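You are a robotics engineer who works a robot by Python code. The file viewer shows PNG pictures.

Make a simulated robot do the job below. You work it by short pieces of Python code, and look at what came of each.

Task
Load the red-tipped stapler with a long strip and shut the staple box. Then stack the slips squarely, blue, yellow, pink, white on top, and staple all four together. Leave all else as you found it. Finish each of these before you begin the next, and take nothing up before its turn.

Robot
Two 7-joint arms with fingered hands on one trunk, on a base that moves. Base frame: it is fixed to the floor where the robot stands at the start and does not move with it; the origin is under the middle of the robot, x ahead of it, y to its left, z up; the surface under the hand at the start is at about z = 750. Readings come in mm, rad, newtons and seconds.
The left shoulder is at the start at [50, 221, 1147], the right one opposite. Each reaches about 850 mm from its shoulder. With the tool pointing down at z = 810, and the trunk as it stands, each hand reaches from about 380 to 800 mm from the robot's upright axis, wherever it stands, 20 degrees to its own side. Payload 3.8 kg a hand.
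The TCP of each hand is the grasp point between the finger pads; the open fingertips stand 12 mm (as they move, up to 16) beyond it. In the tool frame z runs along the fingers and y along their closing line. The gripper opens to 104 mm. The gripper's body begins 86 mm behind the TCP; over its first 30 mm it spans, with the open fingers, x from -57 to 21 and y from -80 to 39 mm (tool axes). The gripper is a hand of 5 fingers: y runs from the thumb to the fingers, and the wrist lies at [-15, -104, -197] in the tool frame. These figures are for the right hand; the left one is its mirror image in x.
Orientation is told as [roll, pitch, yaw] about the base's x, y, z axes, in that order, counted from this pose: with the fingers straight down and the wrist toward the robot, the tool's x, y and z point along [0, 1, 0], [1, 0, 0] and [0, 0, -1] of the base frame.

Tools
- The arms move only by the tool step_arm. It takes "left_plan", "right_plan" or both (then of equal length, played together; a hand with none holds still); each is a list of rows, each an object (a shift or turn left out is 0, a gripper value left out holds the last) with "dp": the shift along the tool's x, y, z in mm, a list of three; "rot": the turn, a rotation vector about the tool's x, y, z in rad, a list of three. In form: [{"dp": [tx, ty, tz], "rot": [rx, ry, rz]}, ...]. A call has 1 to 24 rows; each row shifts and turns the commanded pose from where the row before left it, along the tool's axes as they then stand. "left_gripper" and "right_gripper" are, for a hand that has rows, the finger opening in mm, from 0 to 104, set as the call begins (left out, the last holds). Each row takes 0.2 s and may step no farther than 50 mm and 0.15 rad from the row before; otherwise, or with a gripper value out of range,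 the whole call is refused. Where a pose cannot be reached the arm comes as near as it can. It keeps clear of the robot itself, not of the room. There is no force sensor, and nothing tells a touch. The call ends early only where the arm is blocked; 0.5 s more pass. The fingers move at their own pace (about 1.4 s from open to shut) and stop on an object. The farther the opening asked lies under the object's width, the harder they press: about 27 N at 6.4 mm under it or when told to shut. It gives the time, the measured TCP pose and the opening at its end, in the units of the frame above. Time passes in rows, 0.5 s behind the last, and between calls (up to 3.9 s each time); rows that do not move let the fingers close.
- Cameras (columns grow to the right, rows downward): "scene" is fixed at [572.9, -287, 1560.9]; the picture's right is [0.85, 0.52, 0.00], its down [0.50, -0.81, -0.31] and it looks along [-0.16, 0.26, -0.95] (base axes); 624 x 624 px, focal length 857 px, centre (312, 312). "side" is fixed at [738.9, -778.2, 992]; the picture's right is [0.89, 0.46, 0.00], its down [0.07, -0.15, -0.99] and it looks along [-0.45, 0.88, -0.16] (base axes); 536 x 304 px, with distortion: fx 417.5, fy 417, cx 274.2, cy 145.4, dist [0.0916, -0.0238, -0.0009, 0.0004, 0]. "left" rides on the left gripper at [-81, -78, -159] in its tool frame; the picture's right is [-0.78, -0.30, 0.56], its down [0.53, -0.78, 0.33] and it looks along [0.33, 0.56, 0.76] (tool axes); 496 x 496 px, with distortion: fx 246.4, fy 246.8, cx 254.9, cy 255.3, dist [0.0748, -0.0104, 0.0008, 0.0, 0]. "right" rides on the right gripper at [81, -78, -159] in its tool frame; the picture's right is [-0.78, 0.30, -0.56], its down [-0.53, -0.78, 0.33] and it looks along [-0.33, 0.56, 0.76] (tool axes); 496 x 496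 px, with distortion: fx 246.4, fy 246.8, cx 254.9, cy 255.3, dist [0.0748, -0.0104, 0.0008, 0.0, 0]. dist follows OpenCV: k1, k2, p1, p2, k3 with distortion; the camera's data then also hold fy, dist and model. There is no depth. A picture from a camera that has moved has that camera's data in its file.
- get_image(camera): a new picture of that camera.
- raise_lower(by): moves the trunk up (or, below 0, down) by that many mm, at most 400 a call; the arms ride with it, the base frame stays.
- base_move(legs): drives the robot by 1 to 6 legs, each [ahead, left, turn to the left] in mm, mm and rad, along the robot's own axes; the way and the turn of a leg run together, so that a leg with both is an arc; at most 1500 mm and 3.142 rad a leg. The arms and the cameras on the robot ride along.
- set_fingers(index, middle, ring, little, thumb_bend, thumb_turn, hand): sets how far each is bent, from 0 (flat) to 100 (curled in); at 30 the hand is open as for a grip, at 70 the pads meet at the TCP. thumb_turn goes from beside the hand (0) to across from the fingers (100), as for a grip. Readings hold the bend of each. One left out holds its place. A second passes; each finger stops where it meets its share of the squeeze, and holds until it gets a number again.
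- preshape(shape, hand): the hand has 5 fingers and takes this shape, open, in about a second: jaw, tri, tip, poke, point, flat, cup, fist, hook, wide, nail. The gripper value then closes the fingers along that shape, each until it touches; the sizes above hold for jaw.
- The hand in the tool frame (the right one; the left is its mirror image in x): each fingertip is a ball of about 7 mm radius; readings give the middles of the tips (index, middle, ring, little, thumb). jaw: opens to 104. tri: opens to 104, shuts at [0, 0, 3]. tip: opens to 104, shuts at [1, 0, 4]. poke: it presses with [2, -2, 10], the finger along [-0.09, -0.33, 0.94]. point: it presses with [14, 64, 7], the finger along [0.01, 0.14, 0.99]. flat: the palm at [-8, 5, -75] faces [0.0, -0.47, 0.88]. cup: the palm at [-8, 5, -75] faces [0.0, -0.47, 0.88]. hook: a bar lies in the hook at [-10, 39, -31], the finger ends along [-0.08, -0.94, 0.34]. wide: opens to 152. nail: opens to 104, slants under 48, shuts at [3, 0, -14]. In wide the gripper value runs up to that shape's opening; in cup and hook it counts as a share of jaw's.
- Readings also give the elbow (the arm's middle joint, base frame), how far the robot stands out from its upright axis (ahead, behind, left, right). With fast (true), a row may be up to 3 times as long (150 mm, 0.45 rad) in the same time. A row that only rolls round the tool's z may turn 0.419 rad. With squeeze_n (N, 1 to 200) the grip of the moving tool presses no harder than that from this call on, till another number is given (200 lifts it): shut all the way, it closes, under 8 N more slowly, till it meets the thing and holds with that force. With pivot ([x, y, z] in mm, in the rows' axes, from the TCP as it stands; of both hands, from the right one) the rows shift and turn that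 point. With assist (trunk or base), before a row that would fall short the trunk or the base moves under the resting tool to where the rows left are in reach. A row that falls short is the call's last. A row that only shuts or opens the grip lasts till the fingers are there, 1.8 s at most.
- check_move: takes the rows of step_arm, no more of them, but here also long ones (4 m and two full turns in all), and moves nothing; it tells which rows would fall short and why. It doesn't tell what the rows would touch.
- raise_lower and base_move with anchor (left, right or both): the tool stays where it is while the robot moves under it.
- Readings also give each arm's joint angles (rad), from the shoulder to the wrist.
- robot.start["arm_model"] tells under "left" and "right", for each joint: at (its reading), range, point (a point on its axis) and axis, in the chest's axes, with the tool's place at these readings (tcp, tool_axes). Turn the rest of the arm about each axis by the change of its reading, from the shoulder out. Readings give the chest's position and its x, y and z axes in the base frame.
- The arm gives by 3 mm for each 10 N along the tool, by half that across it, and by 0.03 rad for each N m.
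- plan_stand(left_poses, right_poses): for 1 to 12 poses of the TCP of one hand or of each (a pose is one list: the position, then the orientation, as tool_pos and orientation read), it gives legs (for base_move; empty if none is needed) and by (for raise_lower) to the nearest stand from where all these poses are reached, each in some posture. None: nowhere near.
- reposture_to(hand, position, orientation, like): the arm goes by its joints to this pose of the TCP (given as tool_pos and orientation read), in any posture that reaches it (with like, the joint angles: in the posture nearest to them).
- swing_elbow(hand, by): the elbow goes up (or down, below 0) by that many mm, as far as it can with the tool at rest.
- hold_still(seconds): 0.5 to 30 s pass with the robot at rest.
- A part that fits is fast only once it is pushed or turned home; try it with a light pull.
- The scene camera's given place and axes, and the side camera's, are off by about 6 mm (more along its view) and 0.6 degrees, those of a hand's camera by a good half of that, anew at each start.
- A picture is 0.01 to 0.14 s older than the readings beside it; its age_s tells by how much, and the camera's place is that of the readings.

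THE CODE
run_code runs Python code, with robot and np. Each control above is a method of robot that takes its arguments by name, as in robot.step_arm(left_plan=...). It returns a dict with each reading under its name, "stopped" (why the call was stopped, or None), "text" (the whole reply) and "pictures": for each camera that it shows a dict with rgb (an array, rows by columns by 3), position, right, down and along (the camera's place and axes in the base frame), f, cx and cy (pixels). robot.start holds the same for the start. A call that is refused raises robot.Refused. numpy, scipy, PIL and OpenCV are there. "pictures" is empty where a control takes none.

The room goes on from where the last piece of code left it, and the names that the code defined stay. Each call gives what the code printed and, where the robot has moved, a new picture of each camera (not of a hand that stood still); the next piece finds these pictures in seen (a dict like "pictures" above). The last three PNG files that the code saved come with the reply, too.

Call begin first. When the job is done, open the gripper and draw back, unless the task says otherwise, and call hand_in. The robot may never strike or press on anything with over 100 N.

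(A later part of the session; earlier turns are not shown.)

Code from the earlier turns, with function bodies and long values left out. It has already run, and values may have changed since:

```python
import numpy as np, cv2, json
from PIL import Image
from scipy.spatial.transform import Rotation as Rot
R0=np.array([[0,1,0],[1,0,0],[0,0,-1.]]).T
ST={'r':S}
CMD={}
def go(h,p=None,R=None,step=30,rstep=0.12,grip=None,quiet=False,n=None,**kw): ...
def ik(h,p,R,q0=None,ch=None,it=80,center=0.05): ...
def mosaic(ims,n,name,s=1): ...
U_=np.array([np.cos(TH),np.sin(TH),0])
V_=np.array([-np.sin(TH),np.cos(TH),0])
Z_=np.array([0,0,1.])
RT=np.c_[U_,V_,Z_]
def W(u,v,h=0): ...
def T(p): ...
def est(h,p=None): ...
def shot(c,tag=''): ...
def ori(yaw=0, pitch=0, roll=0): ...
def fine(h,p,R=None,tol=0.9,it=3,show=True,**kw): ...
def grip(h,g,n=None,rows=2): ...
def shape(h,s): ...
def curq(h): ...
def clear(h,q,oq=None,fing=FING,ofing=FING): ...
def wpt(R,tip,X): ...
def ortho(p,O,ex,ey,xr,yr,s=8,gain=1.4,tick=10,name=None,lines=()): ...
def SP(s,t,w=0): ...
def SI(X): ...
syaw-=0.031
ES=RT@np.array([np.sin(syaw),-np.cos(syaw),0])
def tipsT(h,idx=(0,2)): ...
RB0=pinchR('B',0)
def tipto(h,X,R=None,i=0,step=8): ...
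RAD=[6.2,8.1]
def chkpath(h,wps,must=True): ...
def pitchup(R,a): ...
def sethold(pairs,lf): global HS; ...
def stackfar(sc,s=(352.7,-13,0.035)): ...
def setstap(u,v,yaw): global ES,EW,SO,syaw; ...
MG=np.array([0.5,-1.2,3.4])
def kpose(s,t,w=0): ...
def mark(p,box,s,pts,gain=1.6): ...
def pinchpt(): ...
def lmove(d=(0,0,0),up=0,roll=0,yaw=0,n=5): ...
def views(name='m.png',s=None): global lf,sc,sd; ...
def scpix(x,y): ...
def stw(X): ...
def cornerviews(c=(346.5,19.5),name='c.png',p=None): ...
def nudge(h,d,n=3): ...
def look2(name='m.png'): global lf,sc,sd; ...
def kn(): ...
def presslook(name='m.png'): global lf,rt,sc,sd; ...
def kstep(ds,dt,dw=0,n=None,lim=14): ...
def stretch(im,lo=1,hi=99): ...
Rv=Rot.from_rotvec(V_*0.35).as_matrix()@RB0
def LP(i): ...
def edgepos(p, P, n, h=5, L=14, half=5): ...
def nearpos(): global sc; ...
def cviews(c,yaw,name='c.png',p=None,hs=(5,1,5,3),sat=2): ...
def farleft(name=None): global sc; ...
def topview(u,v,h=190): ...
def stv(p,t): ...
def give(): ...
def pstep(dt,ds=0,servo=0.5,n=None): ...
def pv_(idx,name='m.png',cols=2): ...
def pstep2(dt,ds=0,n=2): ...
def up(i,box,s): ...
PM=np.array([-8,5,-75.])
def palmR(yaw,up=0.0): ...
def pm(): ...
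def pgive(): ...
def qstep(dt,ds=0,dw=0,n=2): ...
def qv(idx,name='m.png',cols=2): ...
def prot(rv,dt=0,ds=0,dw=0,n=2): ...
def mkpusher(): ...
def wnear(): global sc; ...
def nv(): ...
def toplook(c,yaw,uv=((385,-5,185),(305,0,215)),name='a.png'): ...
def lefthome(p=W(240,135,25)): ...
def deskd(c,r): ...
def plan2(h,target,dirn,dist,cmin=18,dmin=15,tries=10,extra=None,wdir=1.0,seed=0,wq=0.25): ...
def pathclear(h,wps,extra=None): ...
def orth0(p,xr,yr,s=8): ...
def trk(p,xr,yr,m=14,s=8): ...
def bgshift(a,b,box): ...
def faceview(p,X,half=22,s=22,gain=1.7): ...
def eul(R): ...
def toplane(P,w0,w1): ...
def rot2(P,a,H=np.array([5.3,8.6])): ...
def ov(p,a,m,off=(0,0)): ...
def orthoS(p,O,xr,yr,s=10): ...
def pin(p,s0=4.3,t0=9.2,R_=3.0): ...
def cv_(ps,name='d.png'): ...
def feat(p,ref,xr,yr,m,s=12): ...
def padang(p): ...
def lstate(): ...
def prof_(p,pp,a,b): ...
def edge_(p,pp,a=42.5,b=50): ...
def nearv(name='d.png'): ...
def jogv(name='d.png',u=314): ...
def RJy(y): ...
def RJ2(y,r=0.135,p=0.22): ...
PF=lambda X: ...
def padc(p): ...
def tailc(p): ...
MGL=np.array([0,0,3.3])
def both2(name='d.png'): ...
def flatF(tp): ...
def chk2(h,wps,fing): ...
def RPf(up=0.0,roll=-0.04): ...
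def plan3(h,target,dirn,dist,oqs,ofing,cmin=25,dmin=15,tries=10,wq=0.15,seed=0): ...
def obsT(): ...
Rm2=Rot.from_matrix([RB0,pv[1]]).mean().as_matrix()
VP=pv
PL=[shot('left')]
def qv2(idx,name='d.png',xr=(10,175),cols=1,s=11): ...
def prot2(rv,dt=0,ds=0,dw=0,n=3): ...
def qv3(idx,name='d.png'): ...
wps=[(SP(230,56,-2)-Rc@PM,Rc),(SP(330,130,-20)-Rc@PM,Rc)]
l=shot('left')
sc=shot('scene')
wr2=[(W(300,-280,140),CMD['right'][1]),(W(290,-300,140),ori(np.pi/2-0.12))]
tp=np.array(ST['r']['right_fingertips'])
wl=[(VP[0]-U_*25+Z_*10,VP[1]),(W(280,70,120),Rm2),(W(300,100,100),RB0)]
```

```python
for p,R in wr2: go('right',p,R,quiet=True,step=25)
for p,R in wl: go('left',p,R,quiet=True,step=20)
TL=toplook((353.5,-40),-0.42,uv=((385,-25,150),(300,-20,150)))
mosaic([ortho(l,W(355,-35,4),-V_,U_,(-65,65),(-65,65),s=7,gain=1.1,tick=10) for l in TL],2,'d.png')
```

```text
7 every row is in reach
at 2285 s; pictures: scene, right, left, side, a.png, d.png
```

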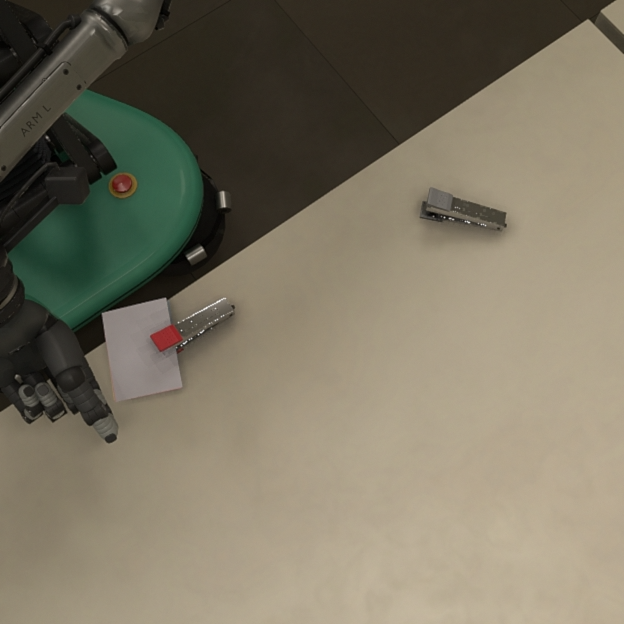

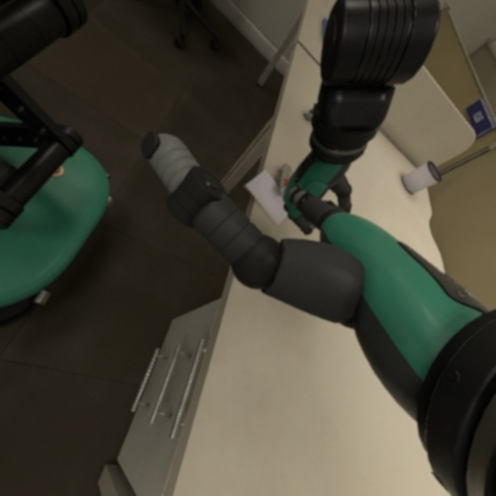

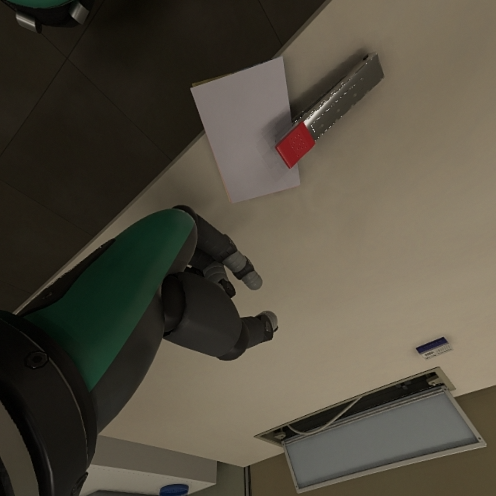

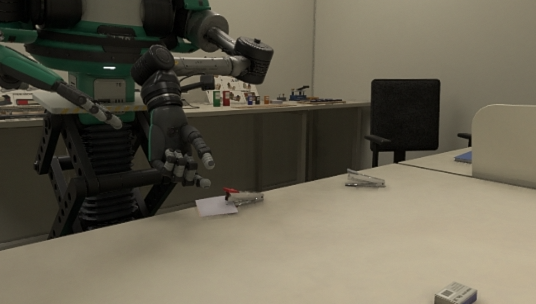

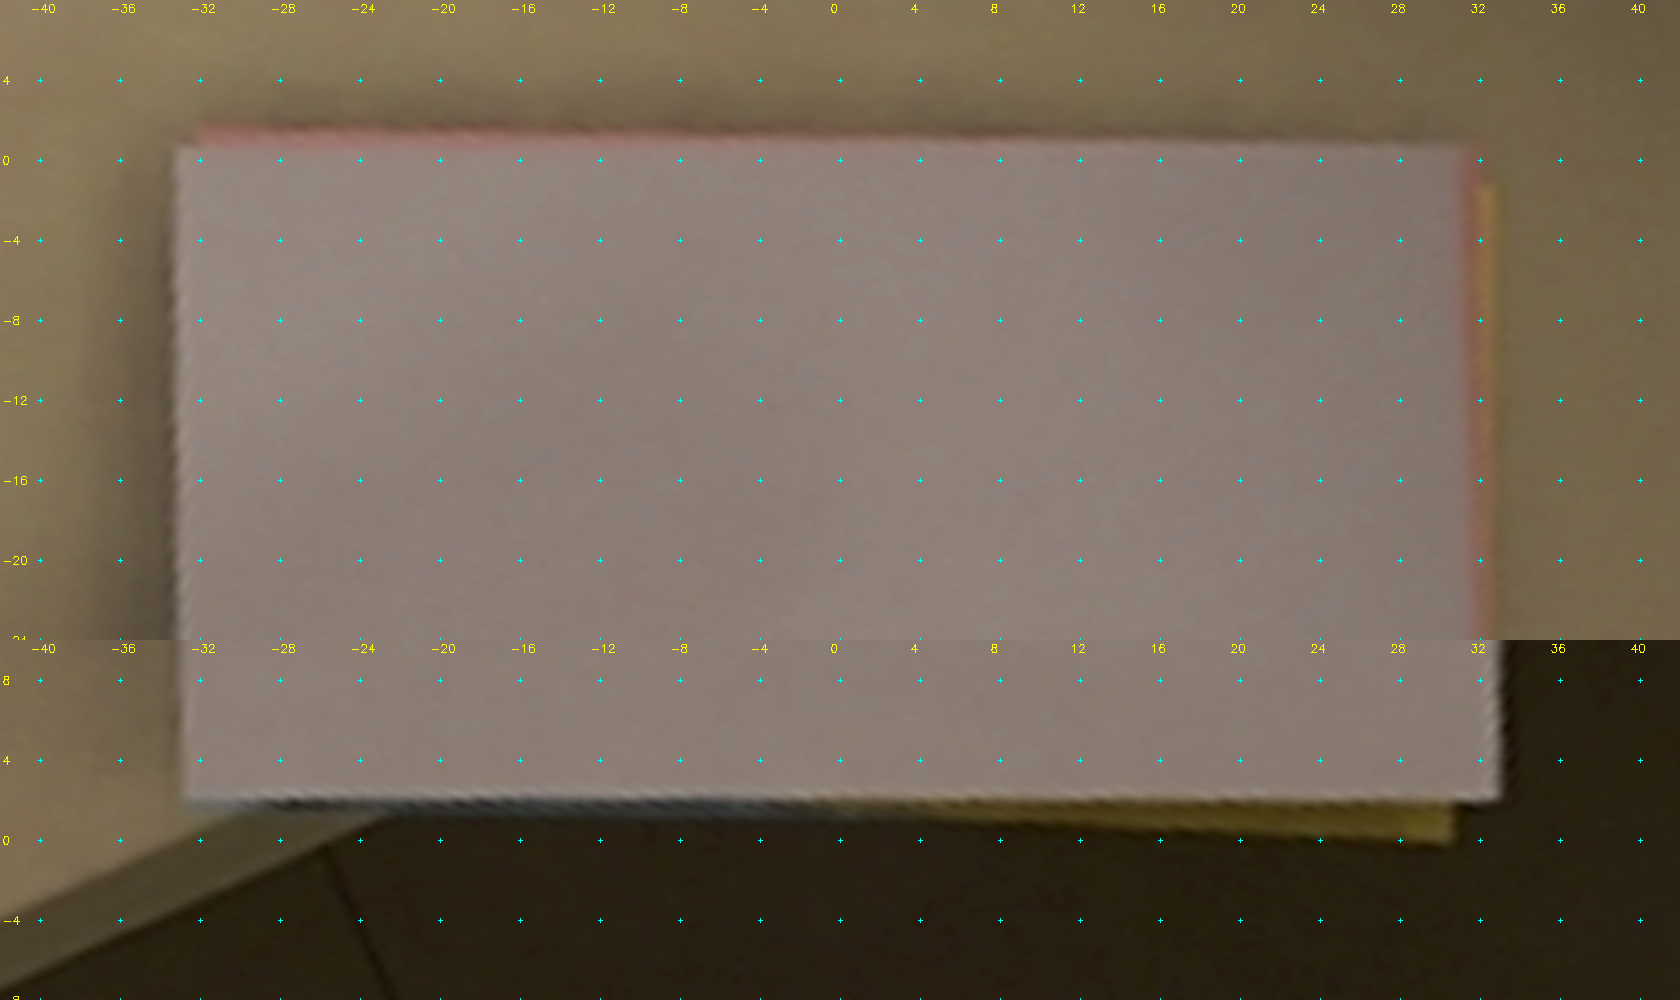

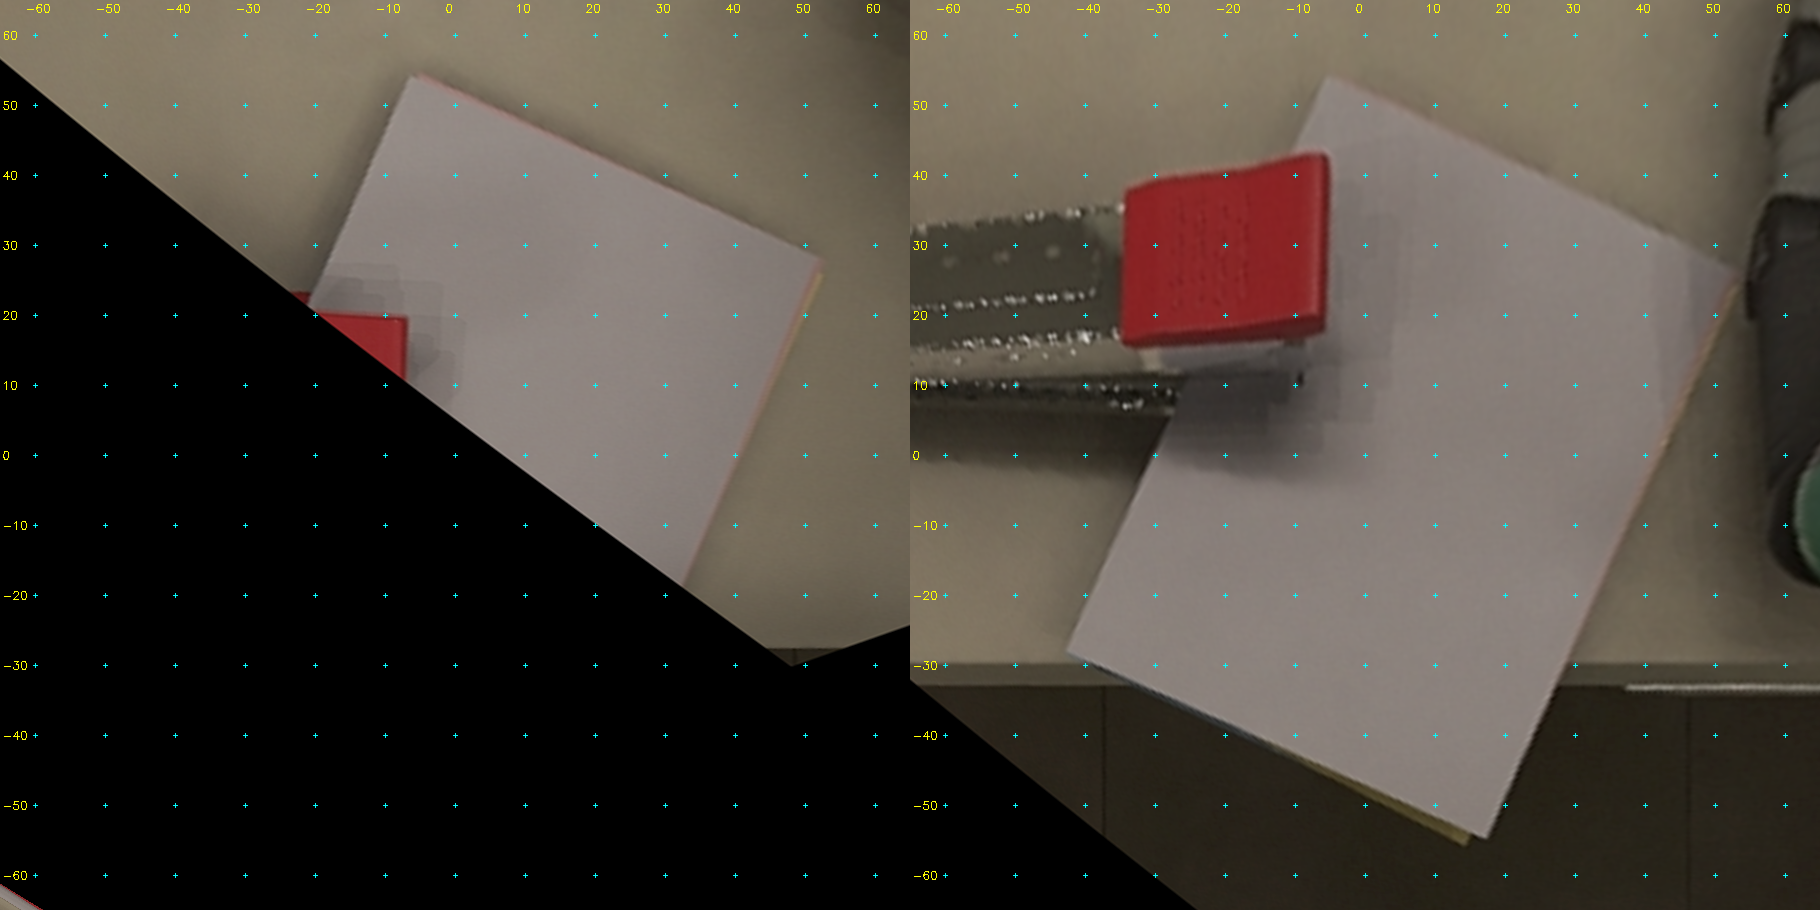

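```python
for p_,R_ in [(topview(305,90,235),Rv),(W(300,100,100),RB0)]: go('left',p_,R_,quiet=True,step=25)
r=shape('right','poke');print(r['right_fingertips'],r['right_bend'],r['right_finger_gap'])
print(ST['r']['left_fingertips'],ST['r']['left_finger_gap'])
print(RAD)
s=shot('scene');print('pad',padc(s), T(SP(70,32)))
print(Rot.from_matrix(RT.T@RB0@R0.T).as_euler('xyz'))
```

```text
[[2.9, 3.2, 3.8], [-9.8, -3.3, -45.3], [-25.5, -6.4, -52.0], [-39.7, -8.1, -55.8], [10.3, -3.7, -37.6]] [70.0, 92.0, 93.0, 92.0, 100.0, 95.0] 0.0
[[-0.5, 16.7, 4.1], [8.6, -4.3, -46.8], [25.7, -7.5, -55.4], [36.2, -8.1, -62.5], [0.0, -18.1, 2.5]] 20.0
[6.2, 8.1]
pad [368.32  -15.425  32.   ] [367.5   -15.986  32.   ]
[3.142 1.571 0.   ]
at 2289 s; pictures: scene, right, left, side
```

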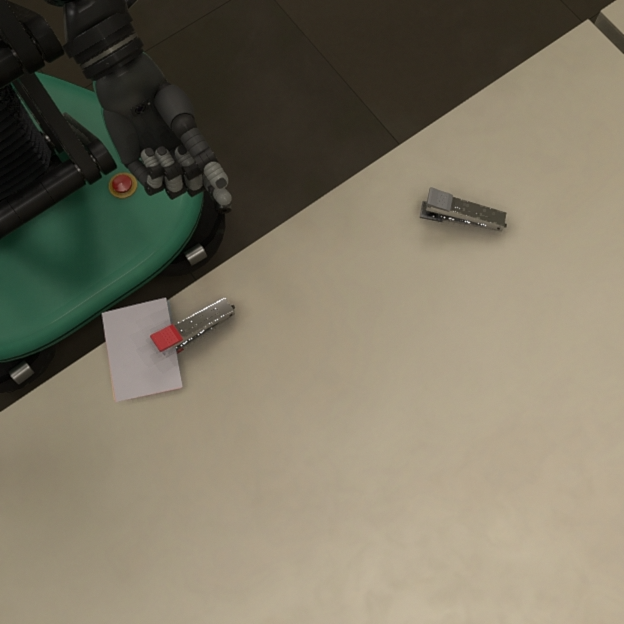

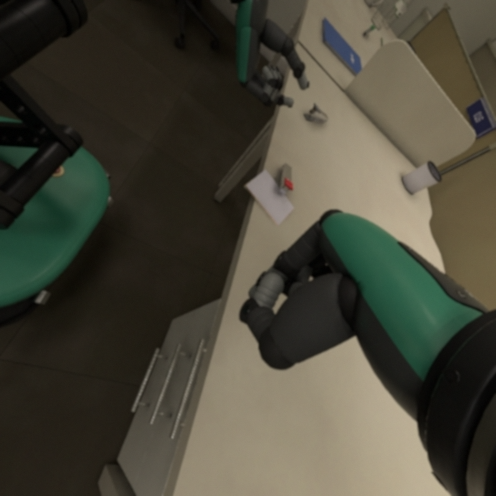

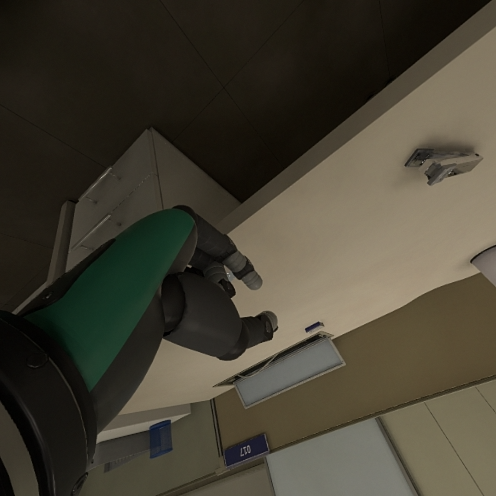

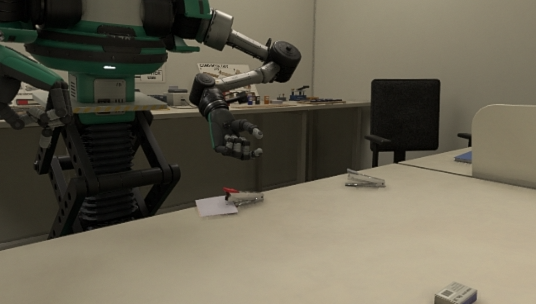

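```python
setstap(369.3,54.4,-0.015)
RL=ori(syaw);pL=SP(28,15)-RL@MGL
wl=[(W(330,70,130),RL),(pL+Z_*60,RL)]
pathclear('left',wl);chkpath('left',wl)
qL=curq('left')
p0,Ra=CMD['left']
for p1,Rb in wl+[(pL,RL)]:
    rv=Rot.from_matrix(Ra.T@Rb).as_rotvec()
    for s_ in np.linspace(0,1,20)[1:]: qL,e,er,mg=ik('left',p0+(p1-p0)*s_,Ra@Rot.from_rotvec(rv*s_).as_matrix(),qL,it=20,center=0.01)
    p0,Ra=p1,Rb
print(qL.round(2),mg)
tpP=np.array(ST['r']['right_fingertips'])[0]
for yaw,pitch,roll in [(np.pi/2-0.12,0,0),(np.pi/2-0.12,-0.3,0),(np.pi/2,-0.3,0),(np.pi/2-0.4,-0.3,0),(np.pi/2+0.2,-0.3,0),(np.pi/2,-0.5,0),(np.pi/2,0.3,0)]:
    R=ori(yaw,pitch,roll);p=wpt(R,tpP,W(358,-67,7));q=curq('right');p0,Ra=CMD['right'];rv=Rot.from_matrix(Ra.T@R).as_rotvec()
    for s_ in np.linspace(0,1,20)[1:]: q,e,er,mg=ik('right',p0+(p-p0)*s_,Ra@Rot.from_rotvec(rv*s_).as_matrix(),q,it=20,center=0.01)
    print(round(yaw,2),pitch,'err %.1f mg %.2f'%(e,mg),np.round(clear('right',q,oq=qL)),'wrist',T(p+R@[-15,-104,-197]).round(),'cam',T(p+R@[81,-78,-159]).round())
print('left cam',T(pL+RL@[-81,-78,-159]))
```

```text
leg ikerr 0.0 margin 0.20 other 224 desk 76 obs 76 [ 0.52  0.37 -0.49  2.12  0.2  -1.69  0.58]
 leg ikerr 0.0 margin 0.37 other 176 desk 66 obs 31 [ 0.62  0.33 -0.67  1.87  0.16 -1.52  0.69]
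13 every row is in reach
[ 0.81  0.54 -1.04  1.77  0.31 -1.31  1.  ] 0.7014985466309391
1.45 0 err 0.0 mg 0.89 [38. -1.] wrist [ 363. -176.  208.] cam [ 271. -138.  170.]
1.45 -0.3 err 0.0 mg 0.90 [50. -2.] wrist [ 356. -230.  167.] cam [ 265. -182.  139.]
1.57 -0.3 err 0.0 mg 0.85 [49. -2.] wrist [ 376. -229.  167.] cam [ 280. -193.  139.]
1.17 -0.3 err 0.0 mg 0.94 [54. -2.] wrist [ 311. -223.  167.] cam [ 237. -152.  139.]
1.77 -0.3 err 0.0 mg 0.69 [44. -2.] wrist [ 408. -222.  167.] cam [ 306. -206.  139.]
1.57 -0.5 err 0.0 mg 0.79 [59. -3.] wrist [ 376. -257.  132.] cam [ 280. -216.  111.]
1.57 0.3 err 0.0 mg 0.74 [-1. -1.] wrist [ 376. -110.  231.] cam [280. -96. 187.]
left cam [289.674 -53.418 177.3  ]
at 2289 s; pictures: scene, side
```

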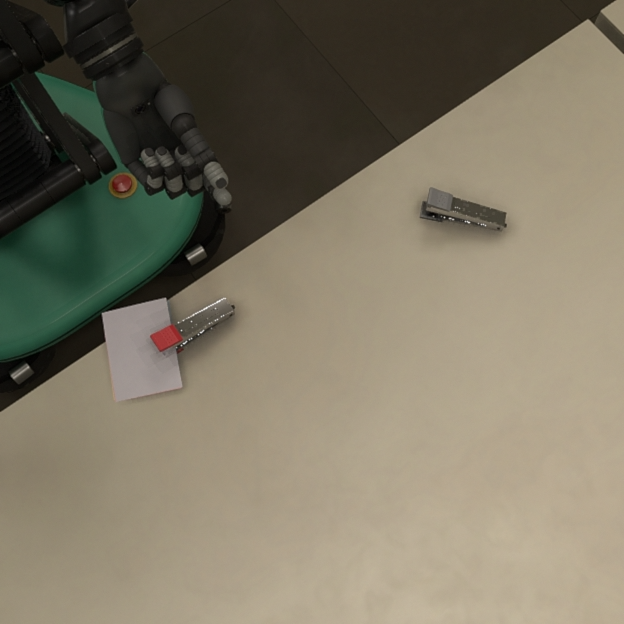

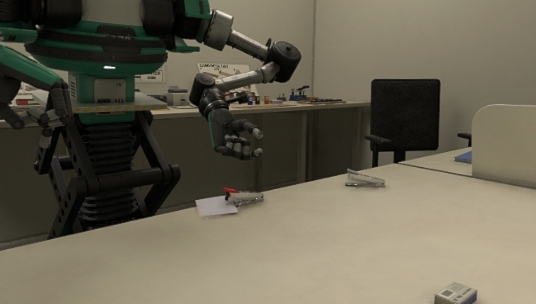

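```python
for p_,R_ in wl: go('left',p_,R_,quiet=True,step=22)
RPIN=ori(np.pi/2-0.12,-0.15)
wps=[(wpt(RPIN,tpP,W(350,-120,70)),RPIN),(wpt(RPIN,tpP,W(358,-67,40)),RPIN)]
chkpath('right',wps)
for p_,R_ in wps: go('right',p_,R_,quiet=True,step=22)
print(tipto('right',W(358,-67,20),RPIN)[0])
l=shot('left');s=shot('scene')
mosaic([ortho(l,W(360,-15,3),-V_,U_,(-85,85),(-62,62),s=5.5,gain=1.3,tick=10),ortho(s,W(360,-15,3),-V_,U_,(-85,85),(-62,62),s=5.5,gain=1.2,tick=10)],2,'d.png')
print('pad left',padc(l),T(SP(70,32)))
```

```text
6 every row is in reach
[358.3 -66.6  19.4]
pad left [367.671 -15.064  32.   ] [368.25  -15.592  32.   ]
at 2302 s; pictures: scene, right, left, side, d.png
```

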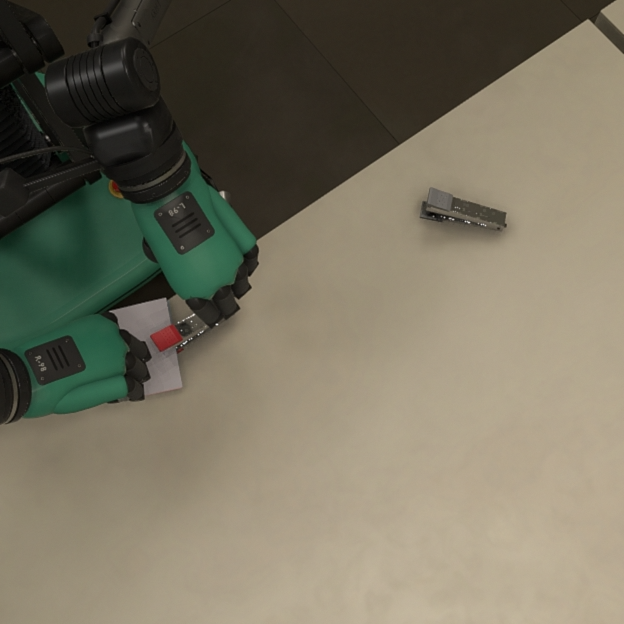

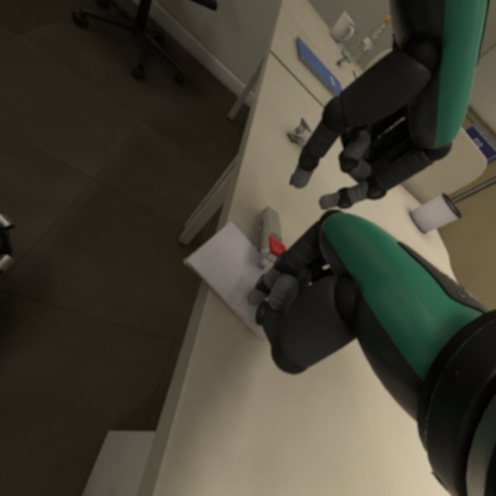

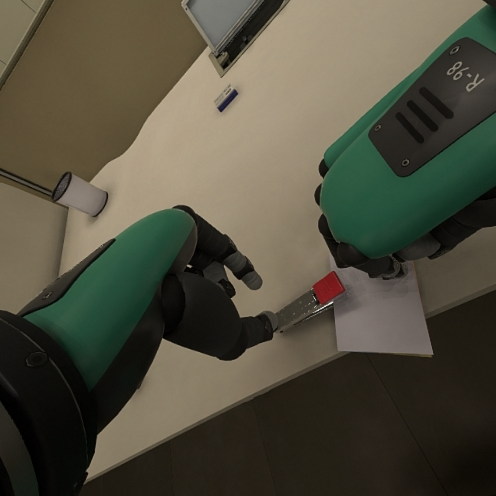

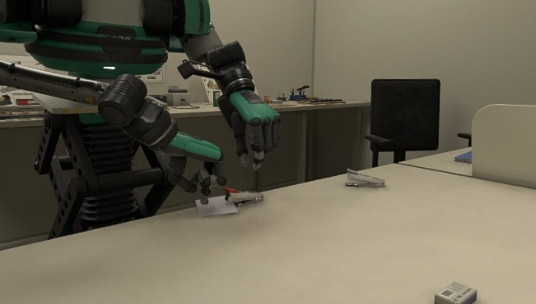

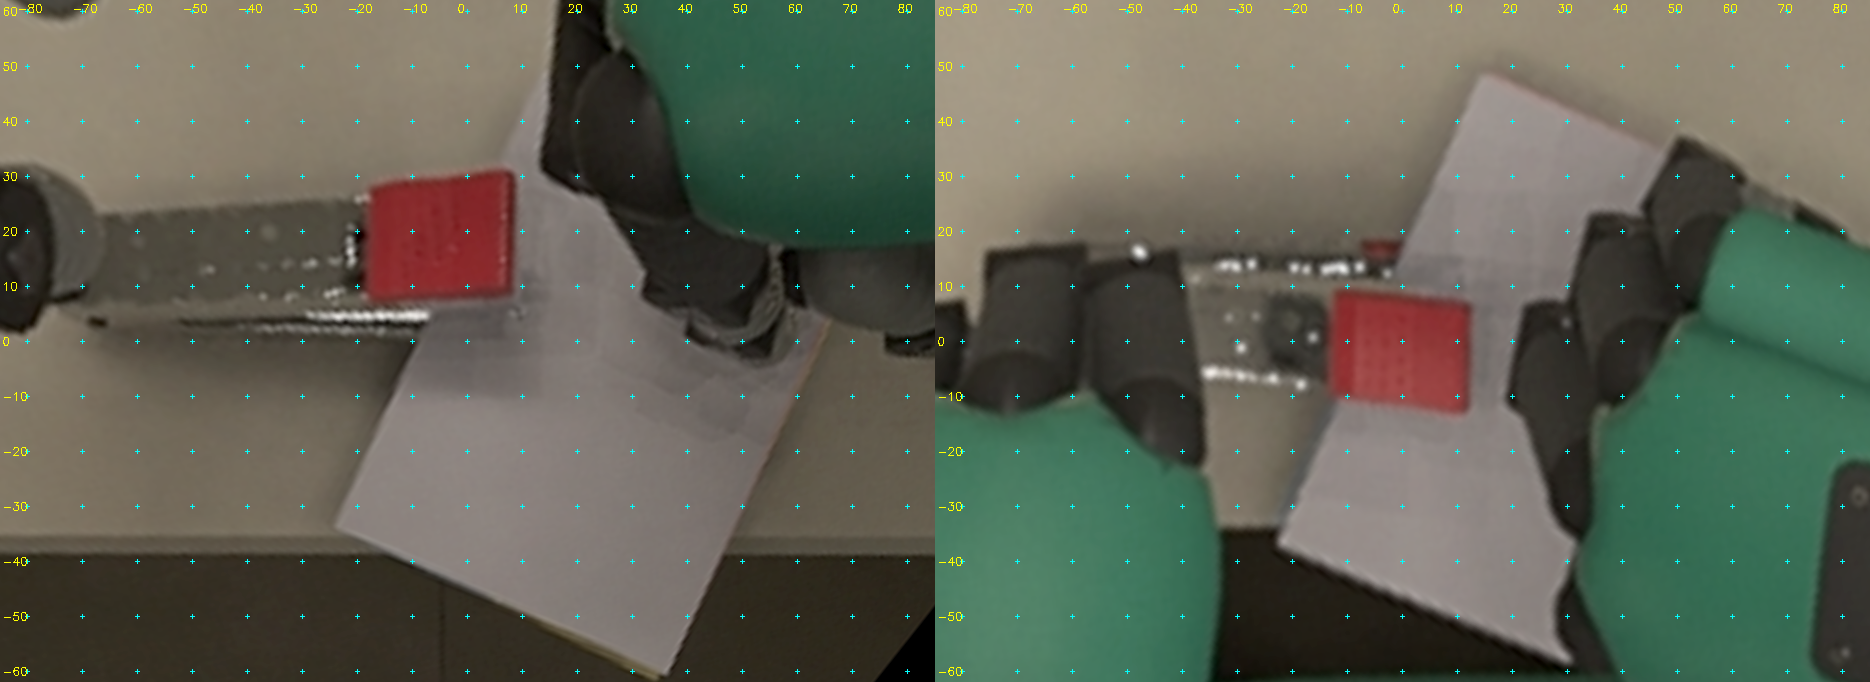

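```python
grip('left',34,5,rows=5)
go('left',pL+Z_*25,RL,quiet=True,step=15);fine('left',pL,RL,step=10)
print(tipsT('left',(0,4))[0], SI(tipsT('left',(0,4))[1]['B'][[0,4]]))
print(tipto('right',W(358,-67,11),RPIN)[0])
for k in range(2): nudge('right',(0,0,-2))
l=shot('left');r=shot('right')
mosaic([ortho(l,W(360,-15,3),-V_,U_,(-85,85),(-62,62),s=5.5,gain=1.3,tick=10),ortho(r,W(358,-67,0),-U_,Z_,(-60,60),(-40,50),s=7.57,gain=1.4,tick=10)],2,'d.png')
```

```text
left gap 32.7 tips [[-0.7, 24.3, 4.7], [8.6, -4.3, -46.8], [25.7, -7.5, -55.4], [36.2, -8.1, -62.5], [0.5, -25.0, 3.3]] bend [57.0, 93.0, 95.0, 96.0, 58.0, 100.0]
left at [366.911  26.087  18.499] err [-1.969 -0.316  0.199] 0.007 k 3 gap 32.7 q [ 0.5   0.3  -0.65  1.79  0.07 -1.38  0.67]
[[391.2  25.1  13.7]
 [341.9  26.9  15.3]] [[ 29.   13.7  22.3]
 [ 27.9  15.3 -27. ]]
[359.7 -67.    9.6]
right tip [357.6 -68.1   8.8] [1.5 0.5 2.8]
right tip [356.8 -68.3   8. ] [ 2.5 -0.6  2.5]
at 2312 s; pictures: scene, right, left, side, d.png
```

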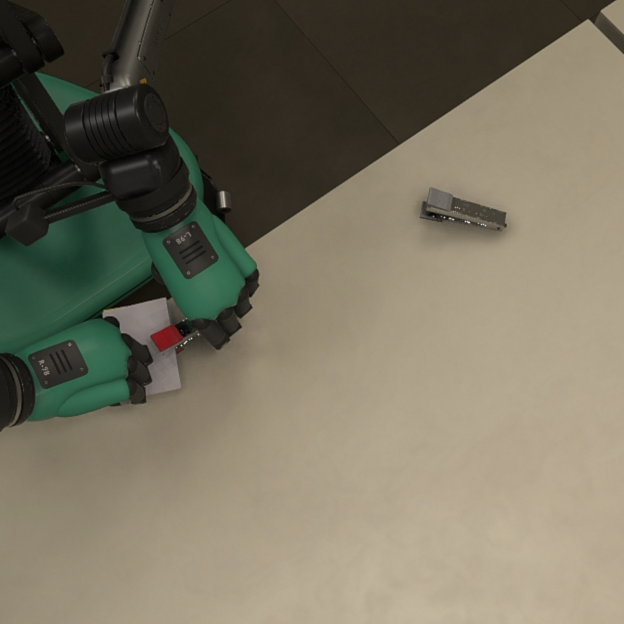

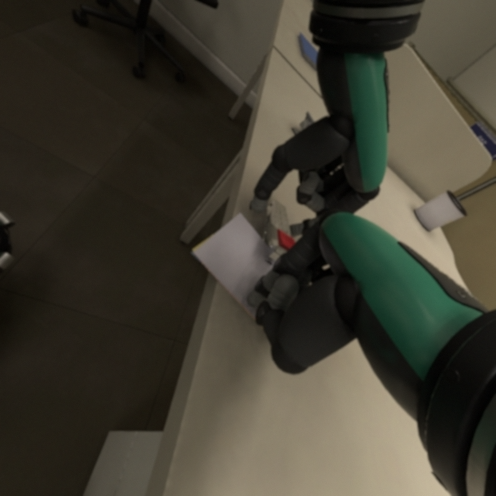

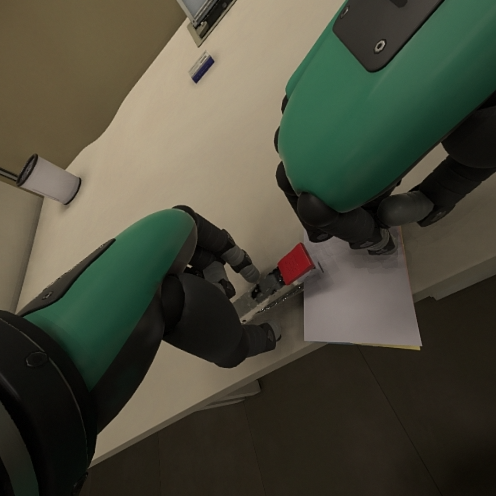

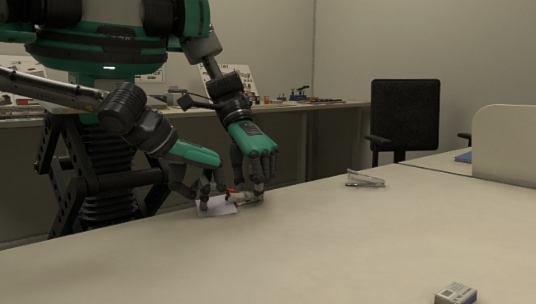

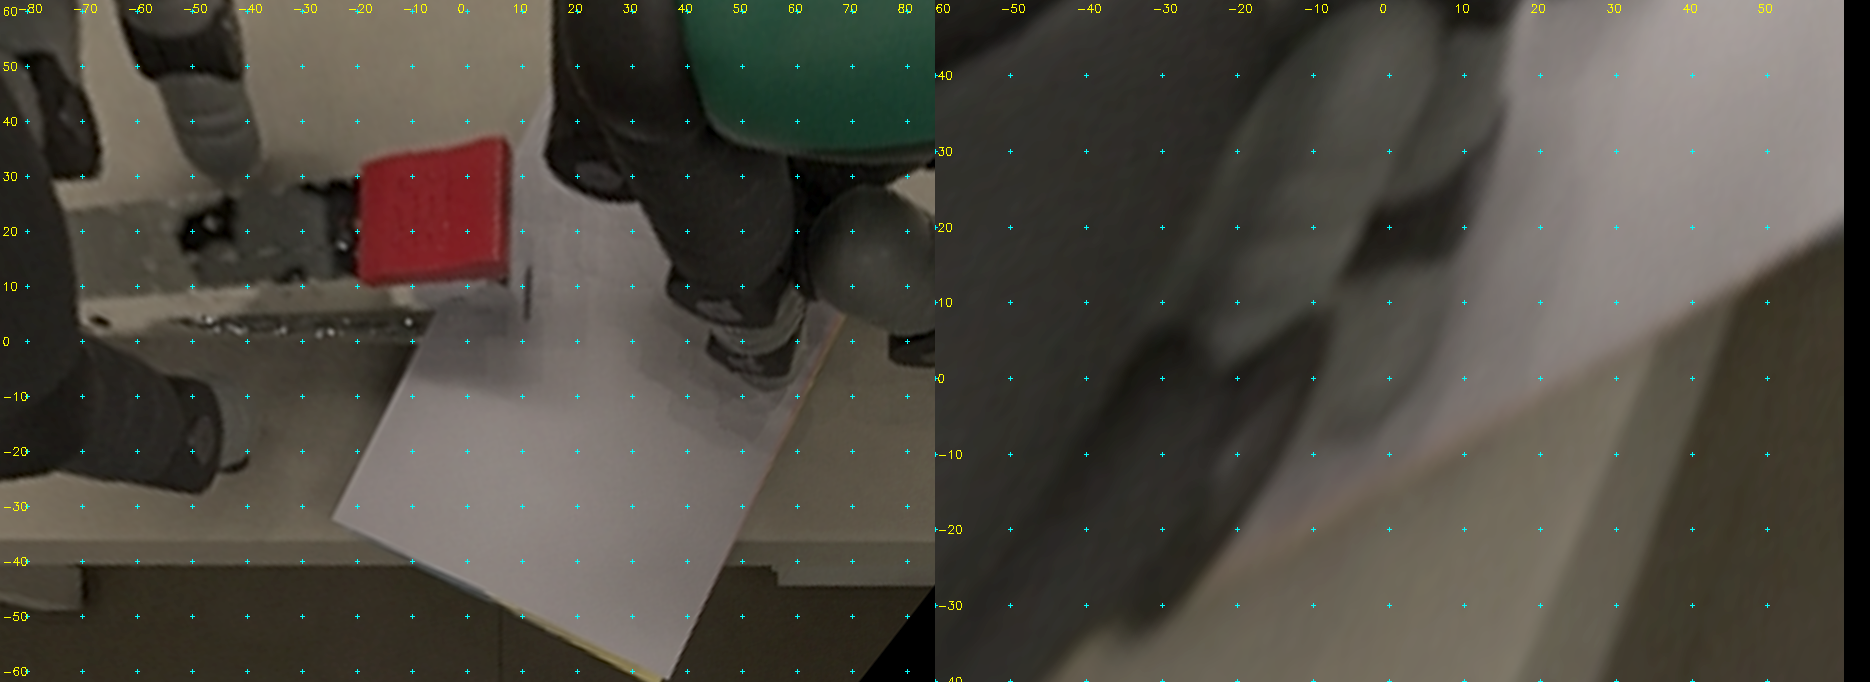

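```python
go('left',CMD['left'][0]+U_*1.5,quiet=True,n=2)
grip('left',0,5,rows=8)
F=[]
for k in range(2):
    go('left',CMD['left'][0]-ES*8,quiet=True,n=4);F.append(shot('left'))
mosaic([ortho(l,W(360,-15,3),-V_,U_,(-85,85),(-62,62),s=5.5,gain=1.3,tick=10) for l in F],2,'d.png')
print(ST['r']['left_finger_gap'])
```

```text
left gap 11.7 tips [[-1.0, 12.8, 3.5], [8.5, -3.4, -57.1], [24.7, -5.6, -63.8], [35.3, -5.9, -69.2], [0.0, -14.0, 3.4]] bend [65.0, 100.0, 100.0, 100.0, 65.0, 100.0]
11.7
at 2318 s; pictures: scene, left, side, d.png
```

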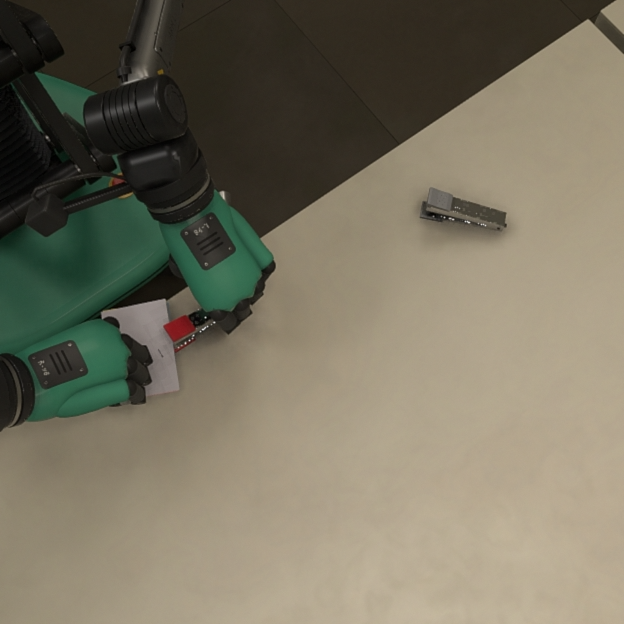

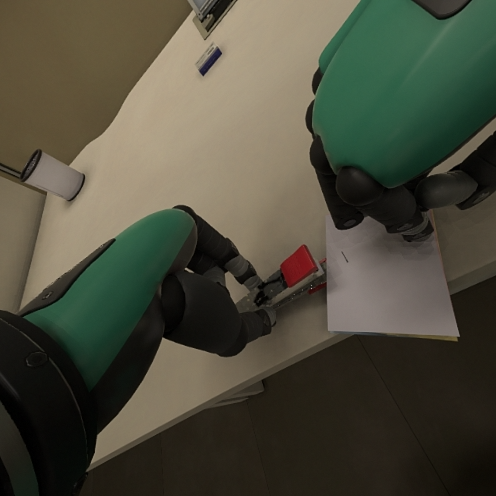

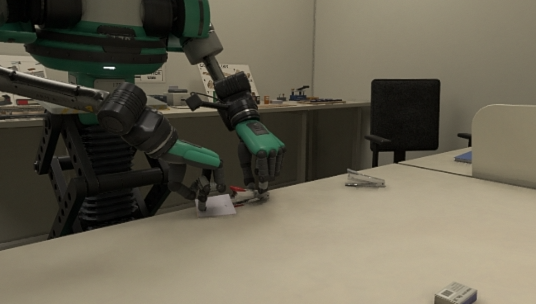

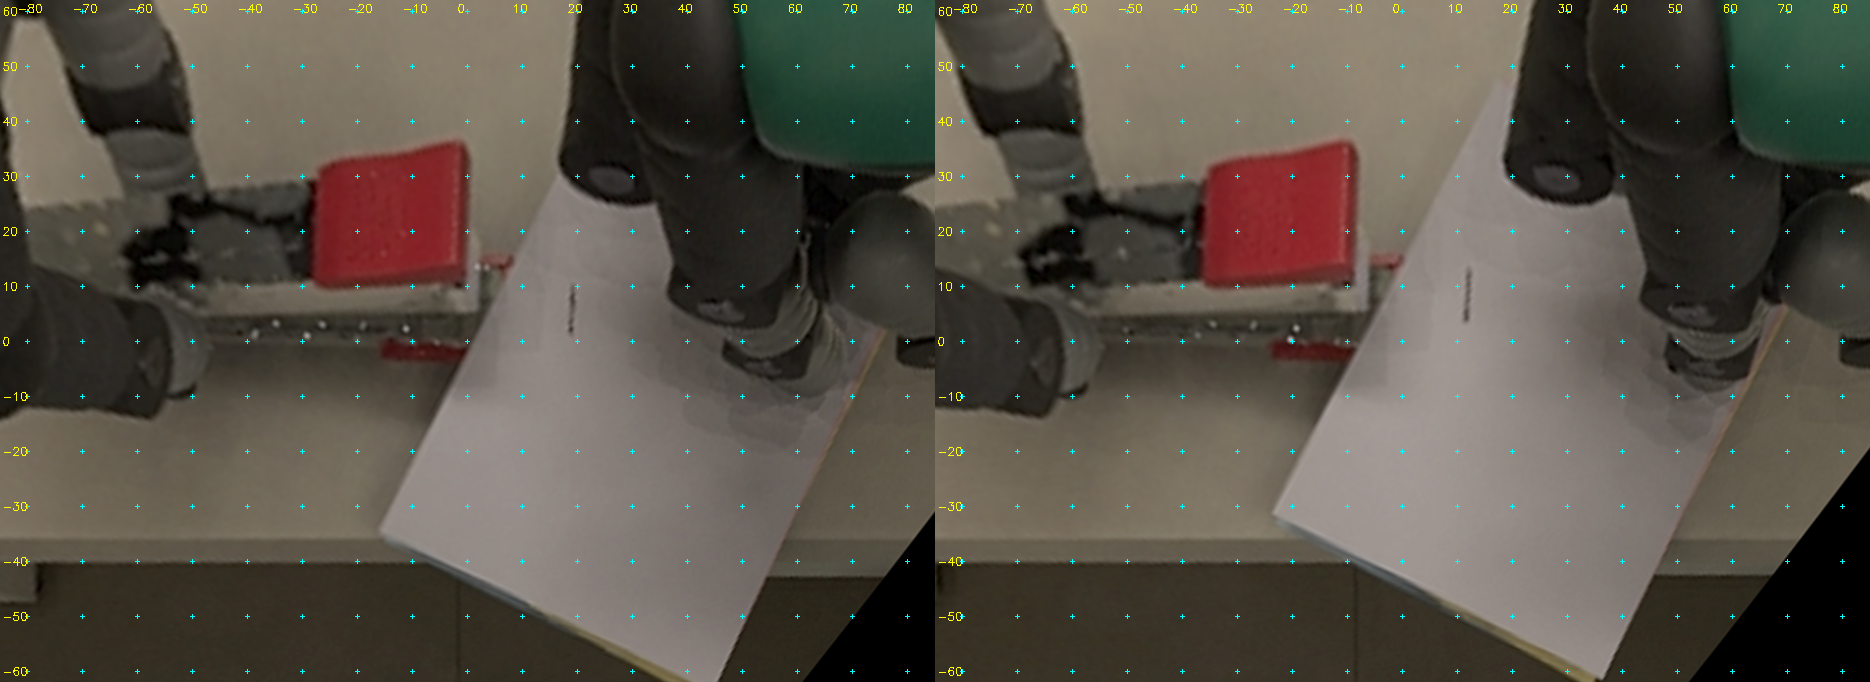

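```python
t_,p=tipsT('right',(0,));print(t_,p['tips'][0],ST['r']['right_bend'])
print(T(CMD['right'][0]),T(est('right')[0]))
r=p
mosaic([ortho(r,W(358,-67,0),-U_,Z_,(-60,60),(-40,50),s=7.57,gain=1.4,tick=10),ortho(shot('side'),W(358,-40,0),V_*0.3+U_*0.95,Z_,(-60,60),(-40,50),s=7.57,gain=1.4,tick=10)],2,'d.png')
```

```text
[[356.4 -70.8   7.9]] [ 3.1 -2.6  1.8] [71.0, 93.0, 95.0, 96.0, 100.0, 100.0]
[359.38  -68.086   9.694] [359.758 -68.909  10.039]
at 2318 s; pictures: d.png
```

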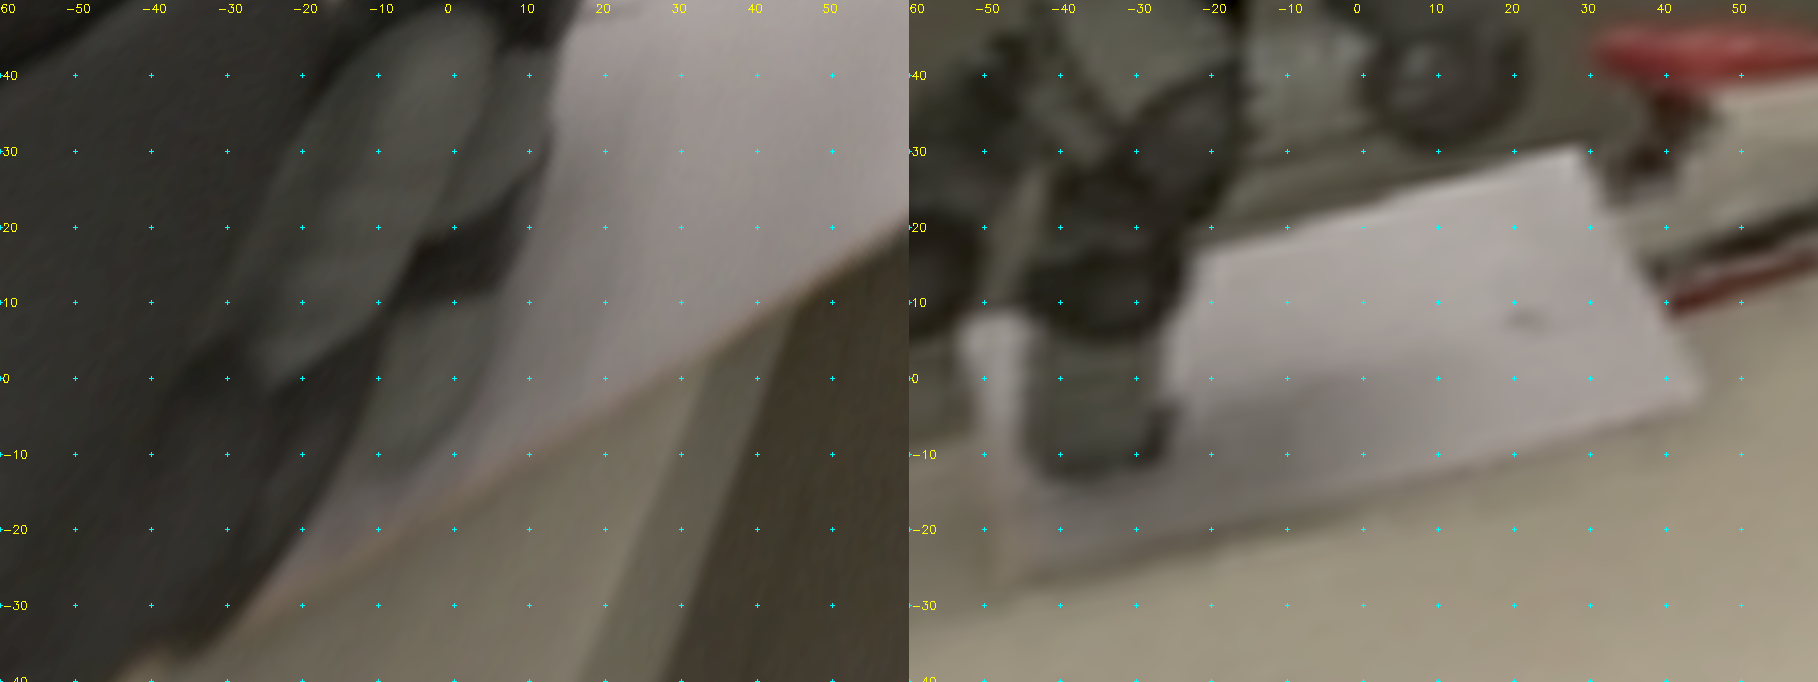

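```python
nudge('right',(0,0,-1.2))
F=[]
for k in range(2):
    go('left',CMD['left'][0]-ES*8,quiet=True,n=4);F.append(shot('left'));print(tipsT('right',(0,))[0],ST['r']['right_fingertips'][0])
mosaic([ortho(l,W(360,-15,3),-V_,U_,(-85,85),(-62,62),s=5.5,gain=1.3,tick=10) for l in F],2,'d.png')
print(ST['r']['left_finger_gap'])
```

```text
right tip [358.6 -68.8   8.8] [ 1.4 -0.8  1.7]
[[355.1 -73.1   8. ]] [3.5, -5.7, 0.3]
[[356.7 -72.2   9.6]] [2.5, -3.8, 0.1]
11.7
at 2322 s; pictures: scene, left, side, d.png
```

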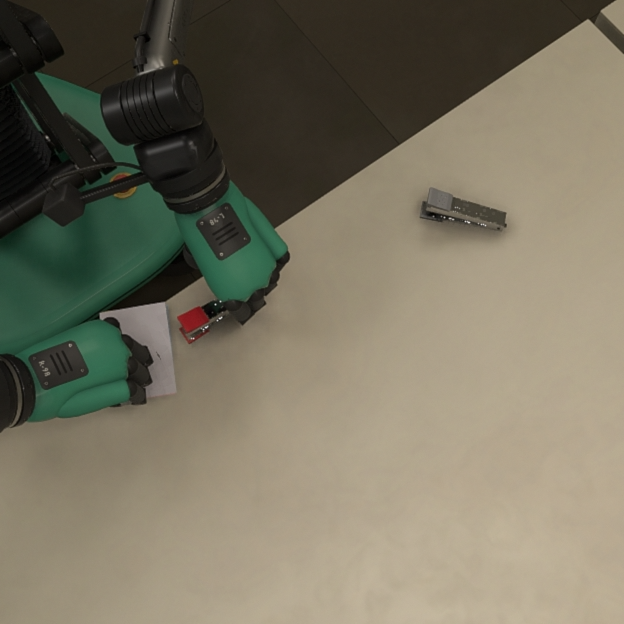

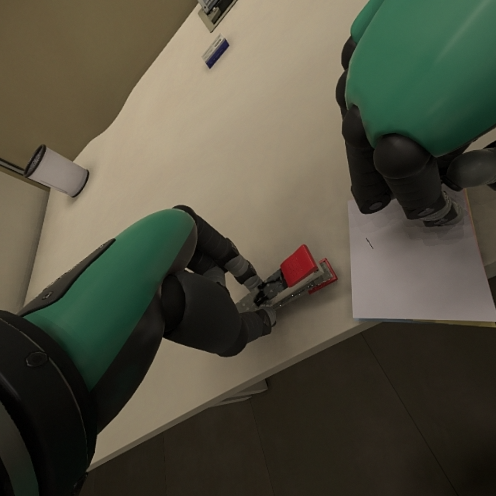

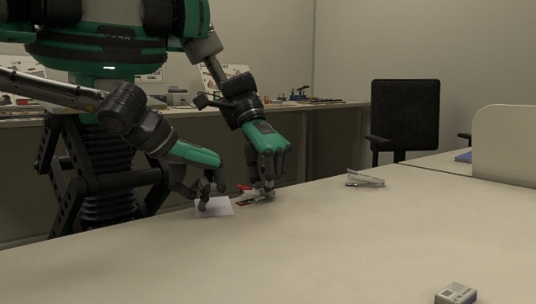

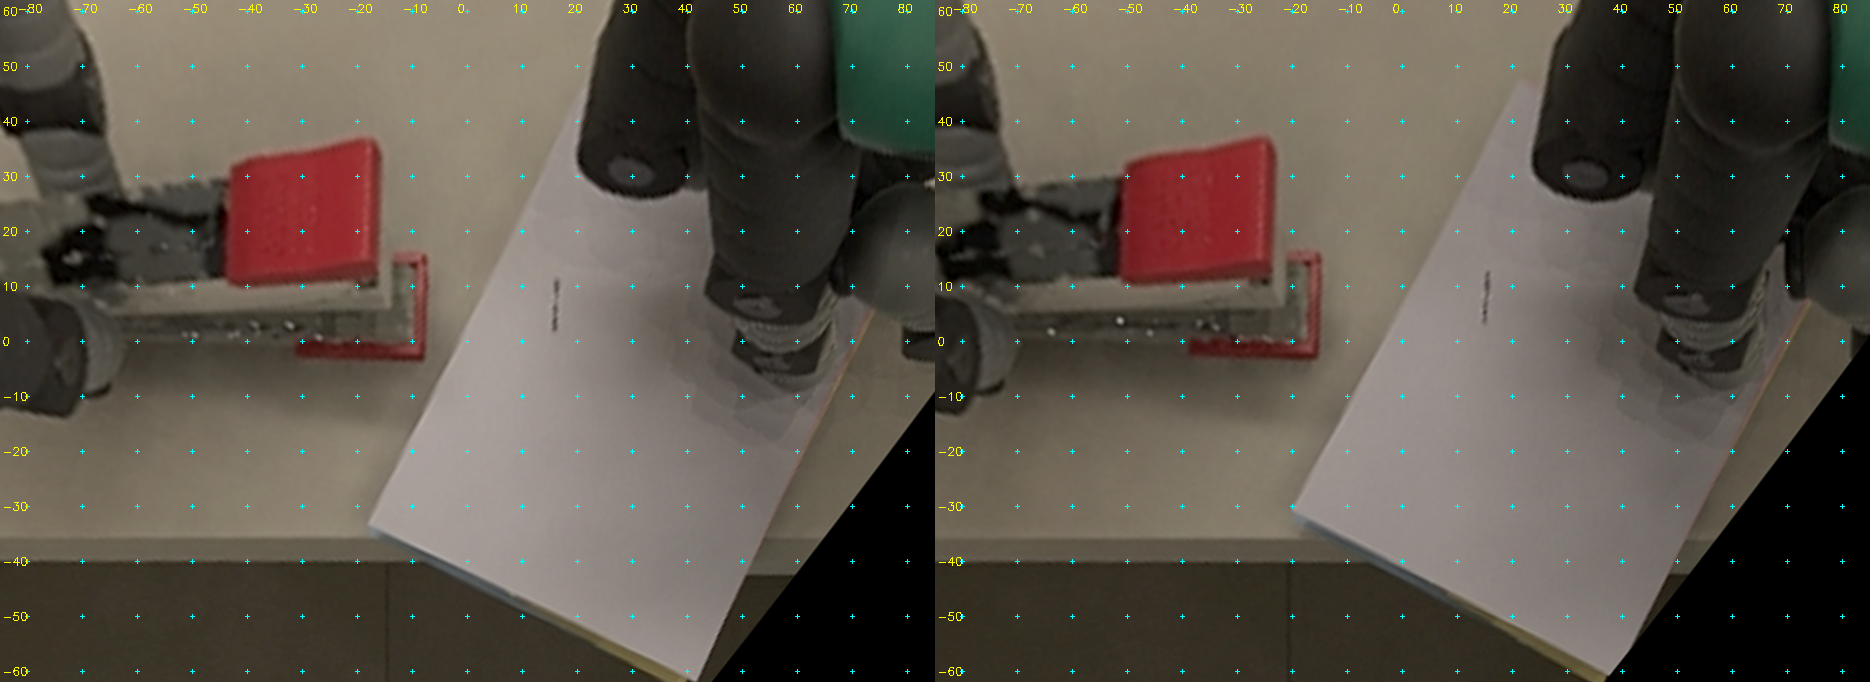

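```python
go('right',CMD['right'][0]+Z_*12,quiet=True,n=3)
go('right',CMD['right'][0]+Z_*40,quiet=True,step=20)
go('right',W(330,-190,110),quiet=True,step=25)
go('left',CMD['left'][0]-ES*20+U_*25,quiet=True,step=5)
both2()
print(ST['r']['left_finger_gap'],T(est('left')[0]))
```

```text
11.6 [394.875  78.906  20.724]
at 2328 s; pictures: scene, right, left, side, d.png
```

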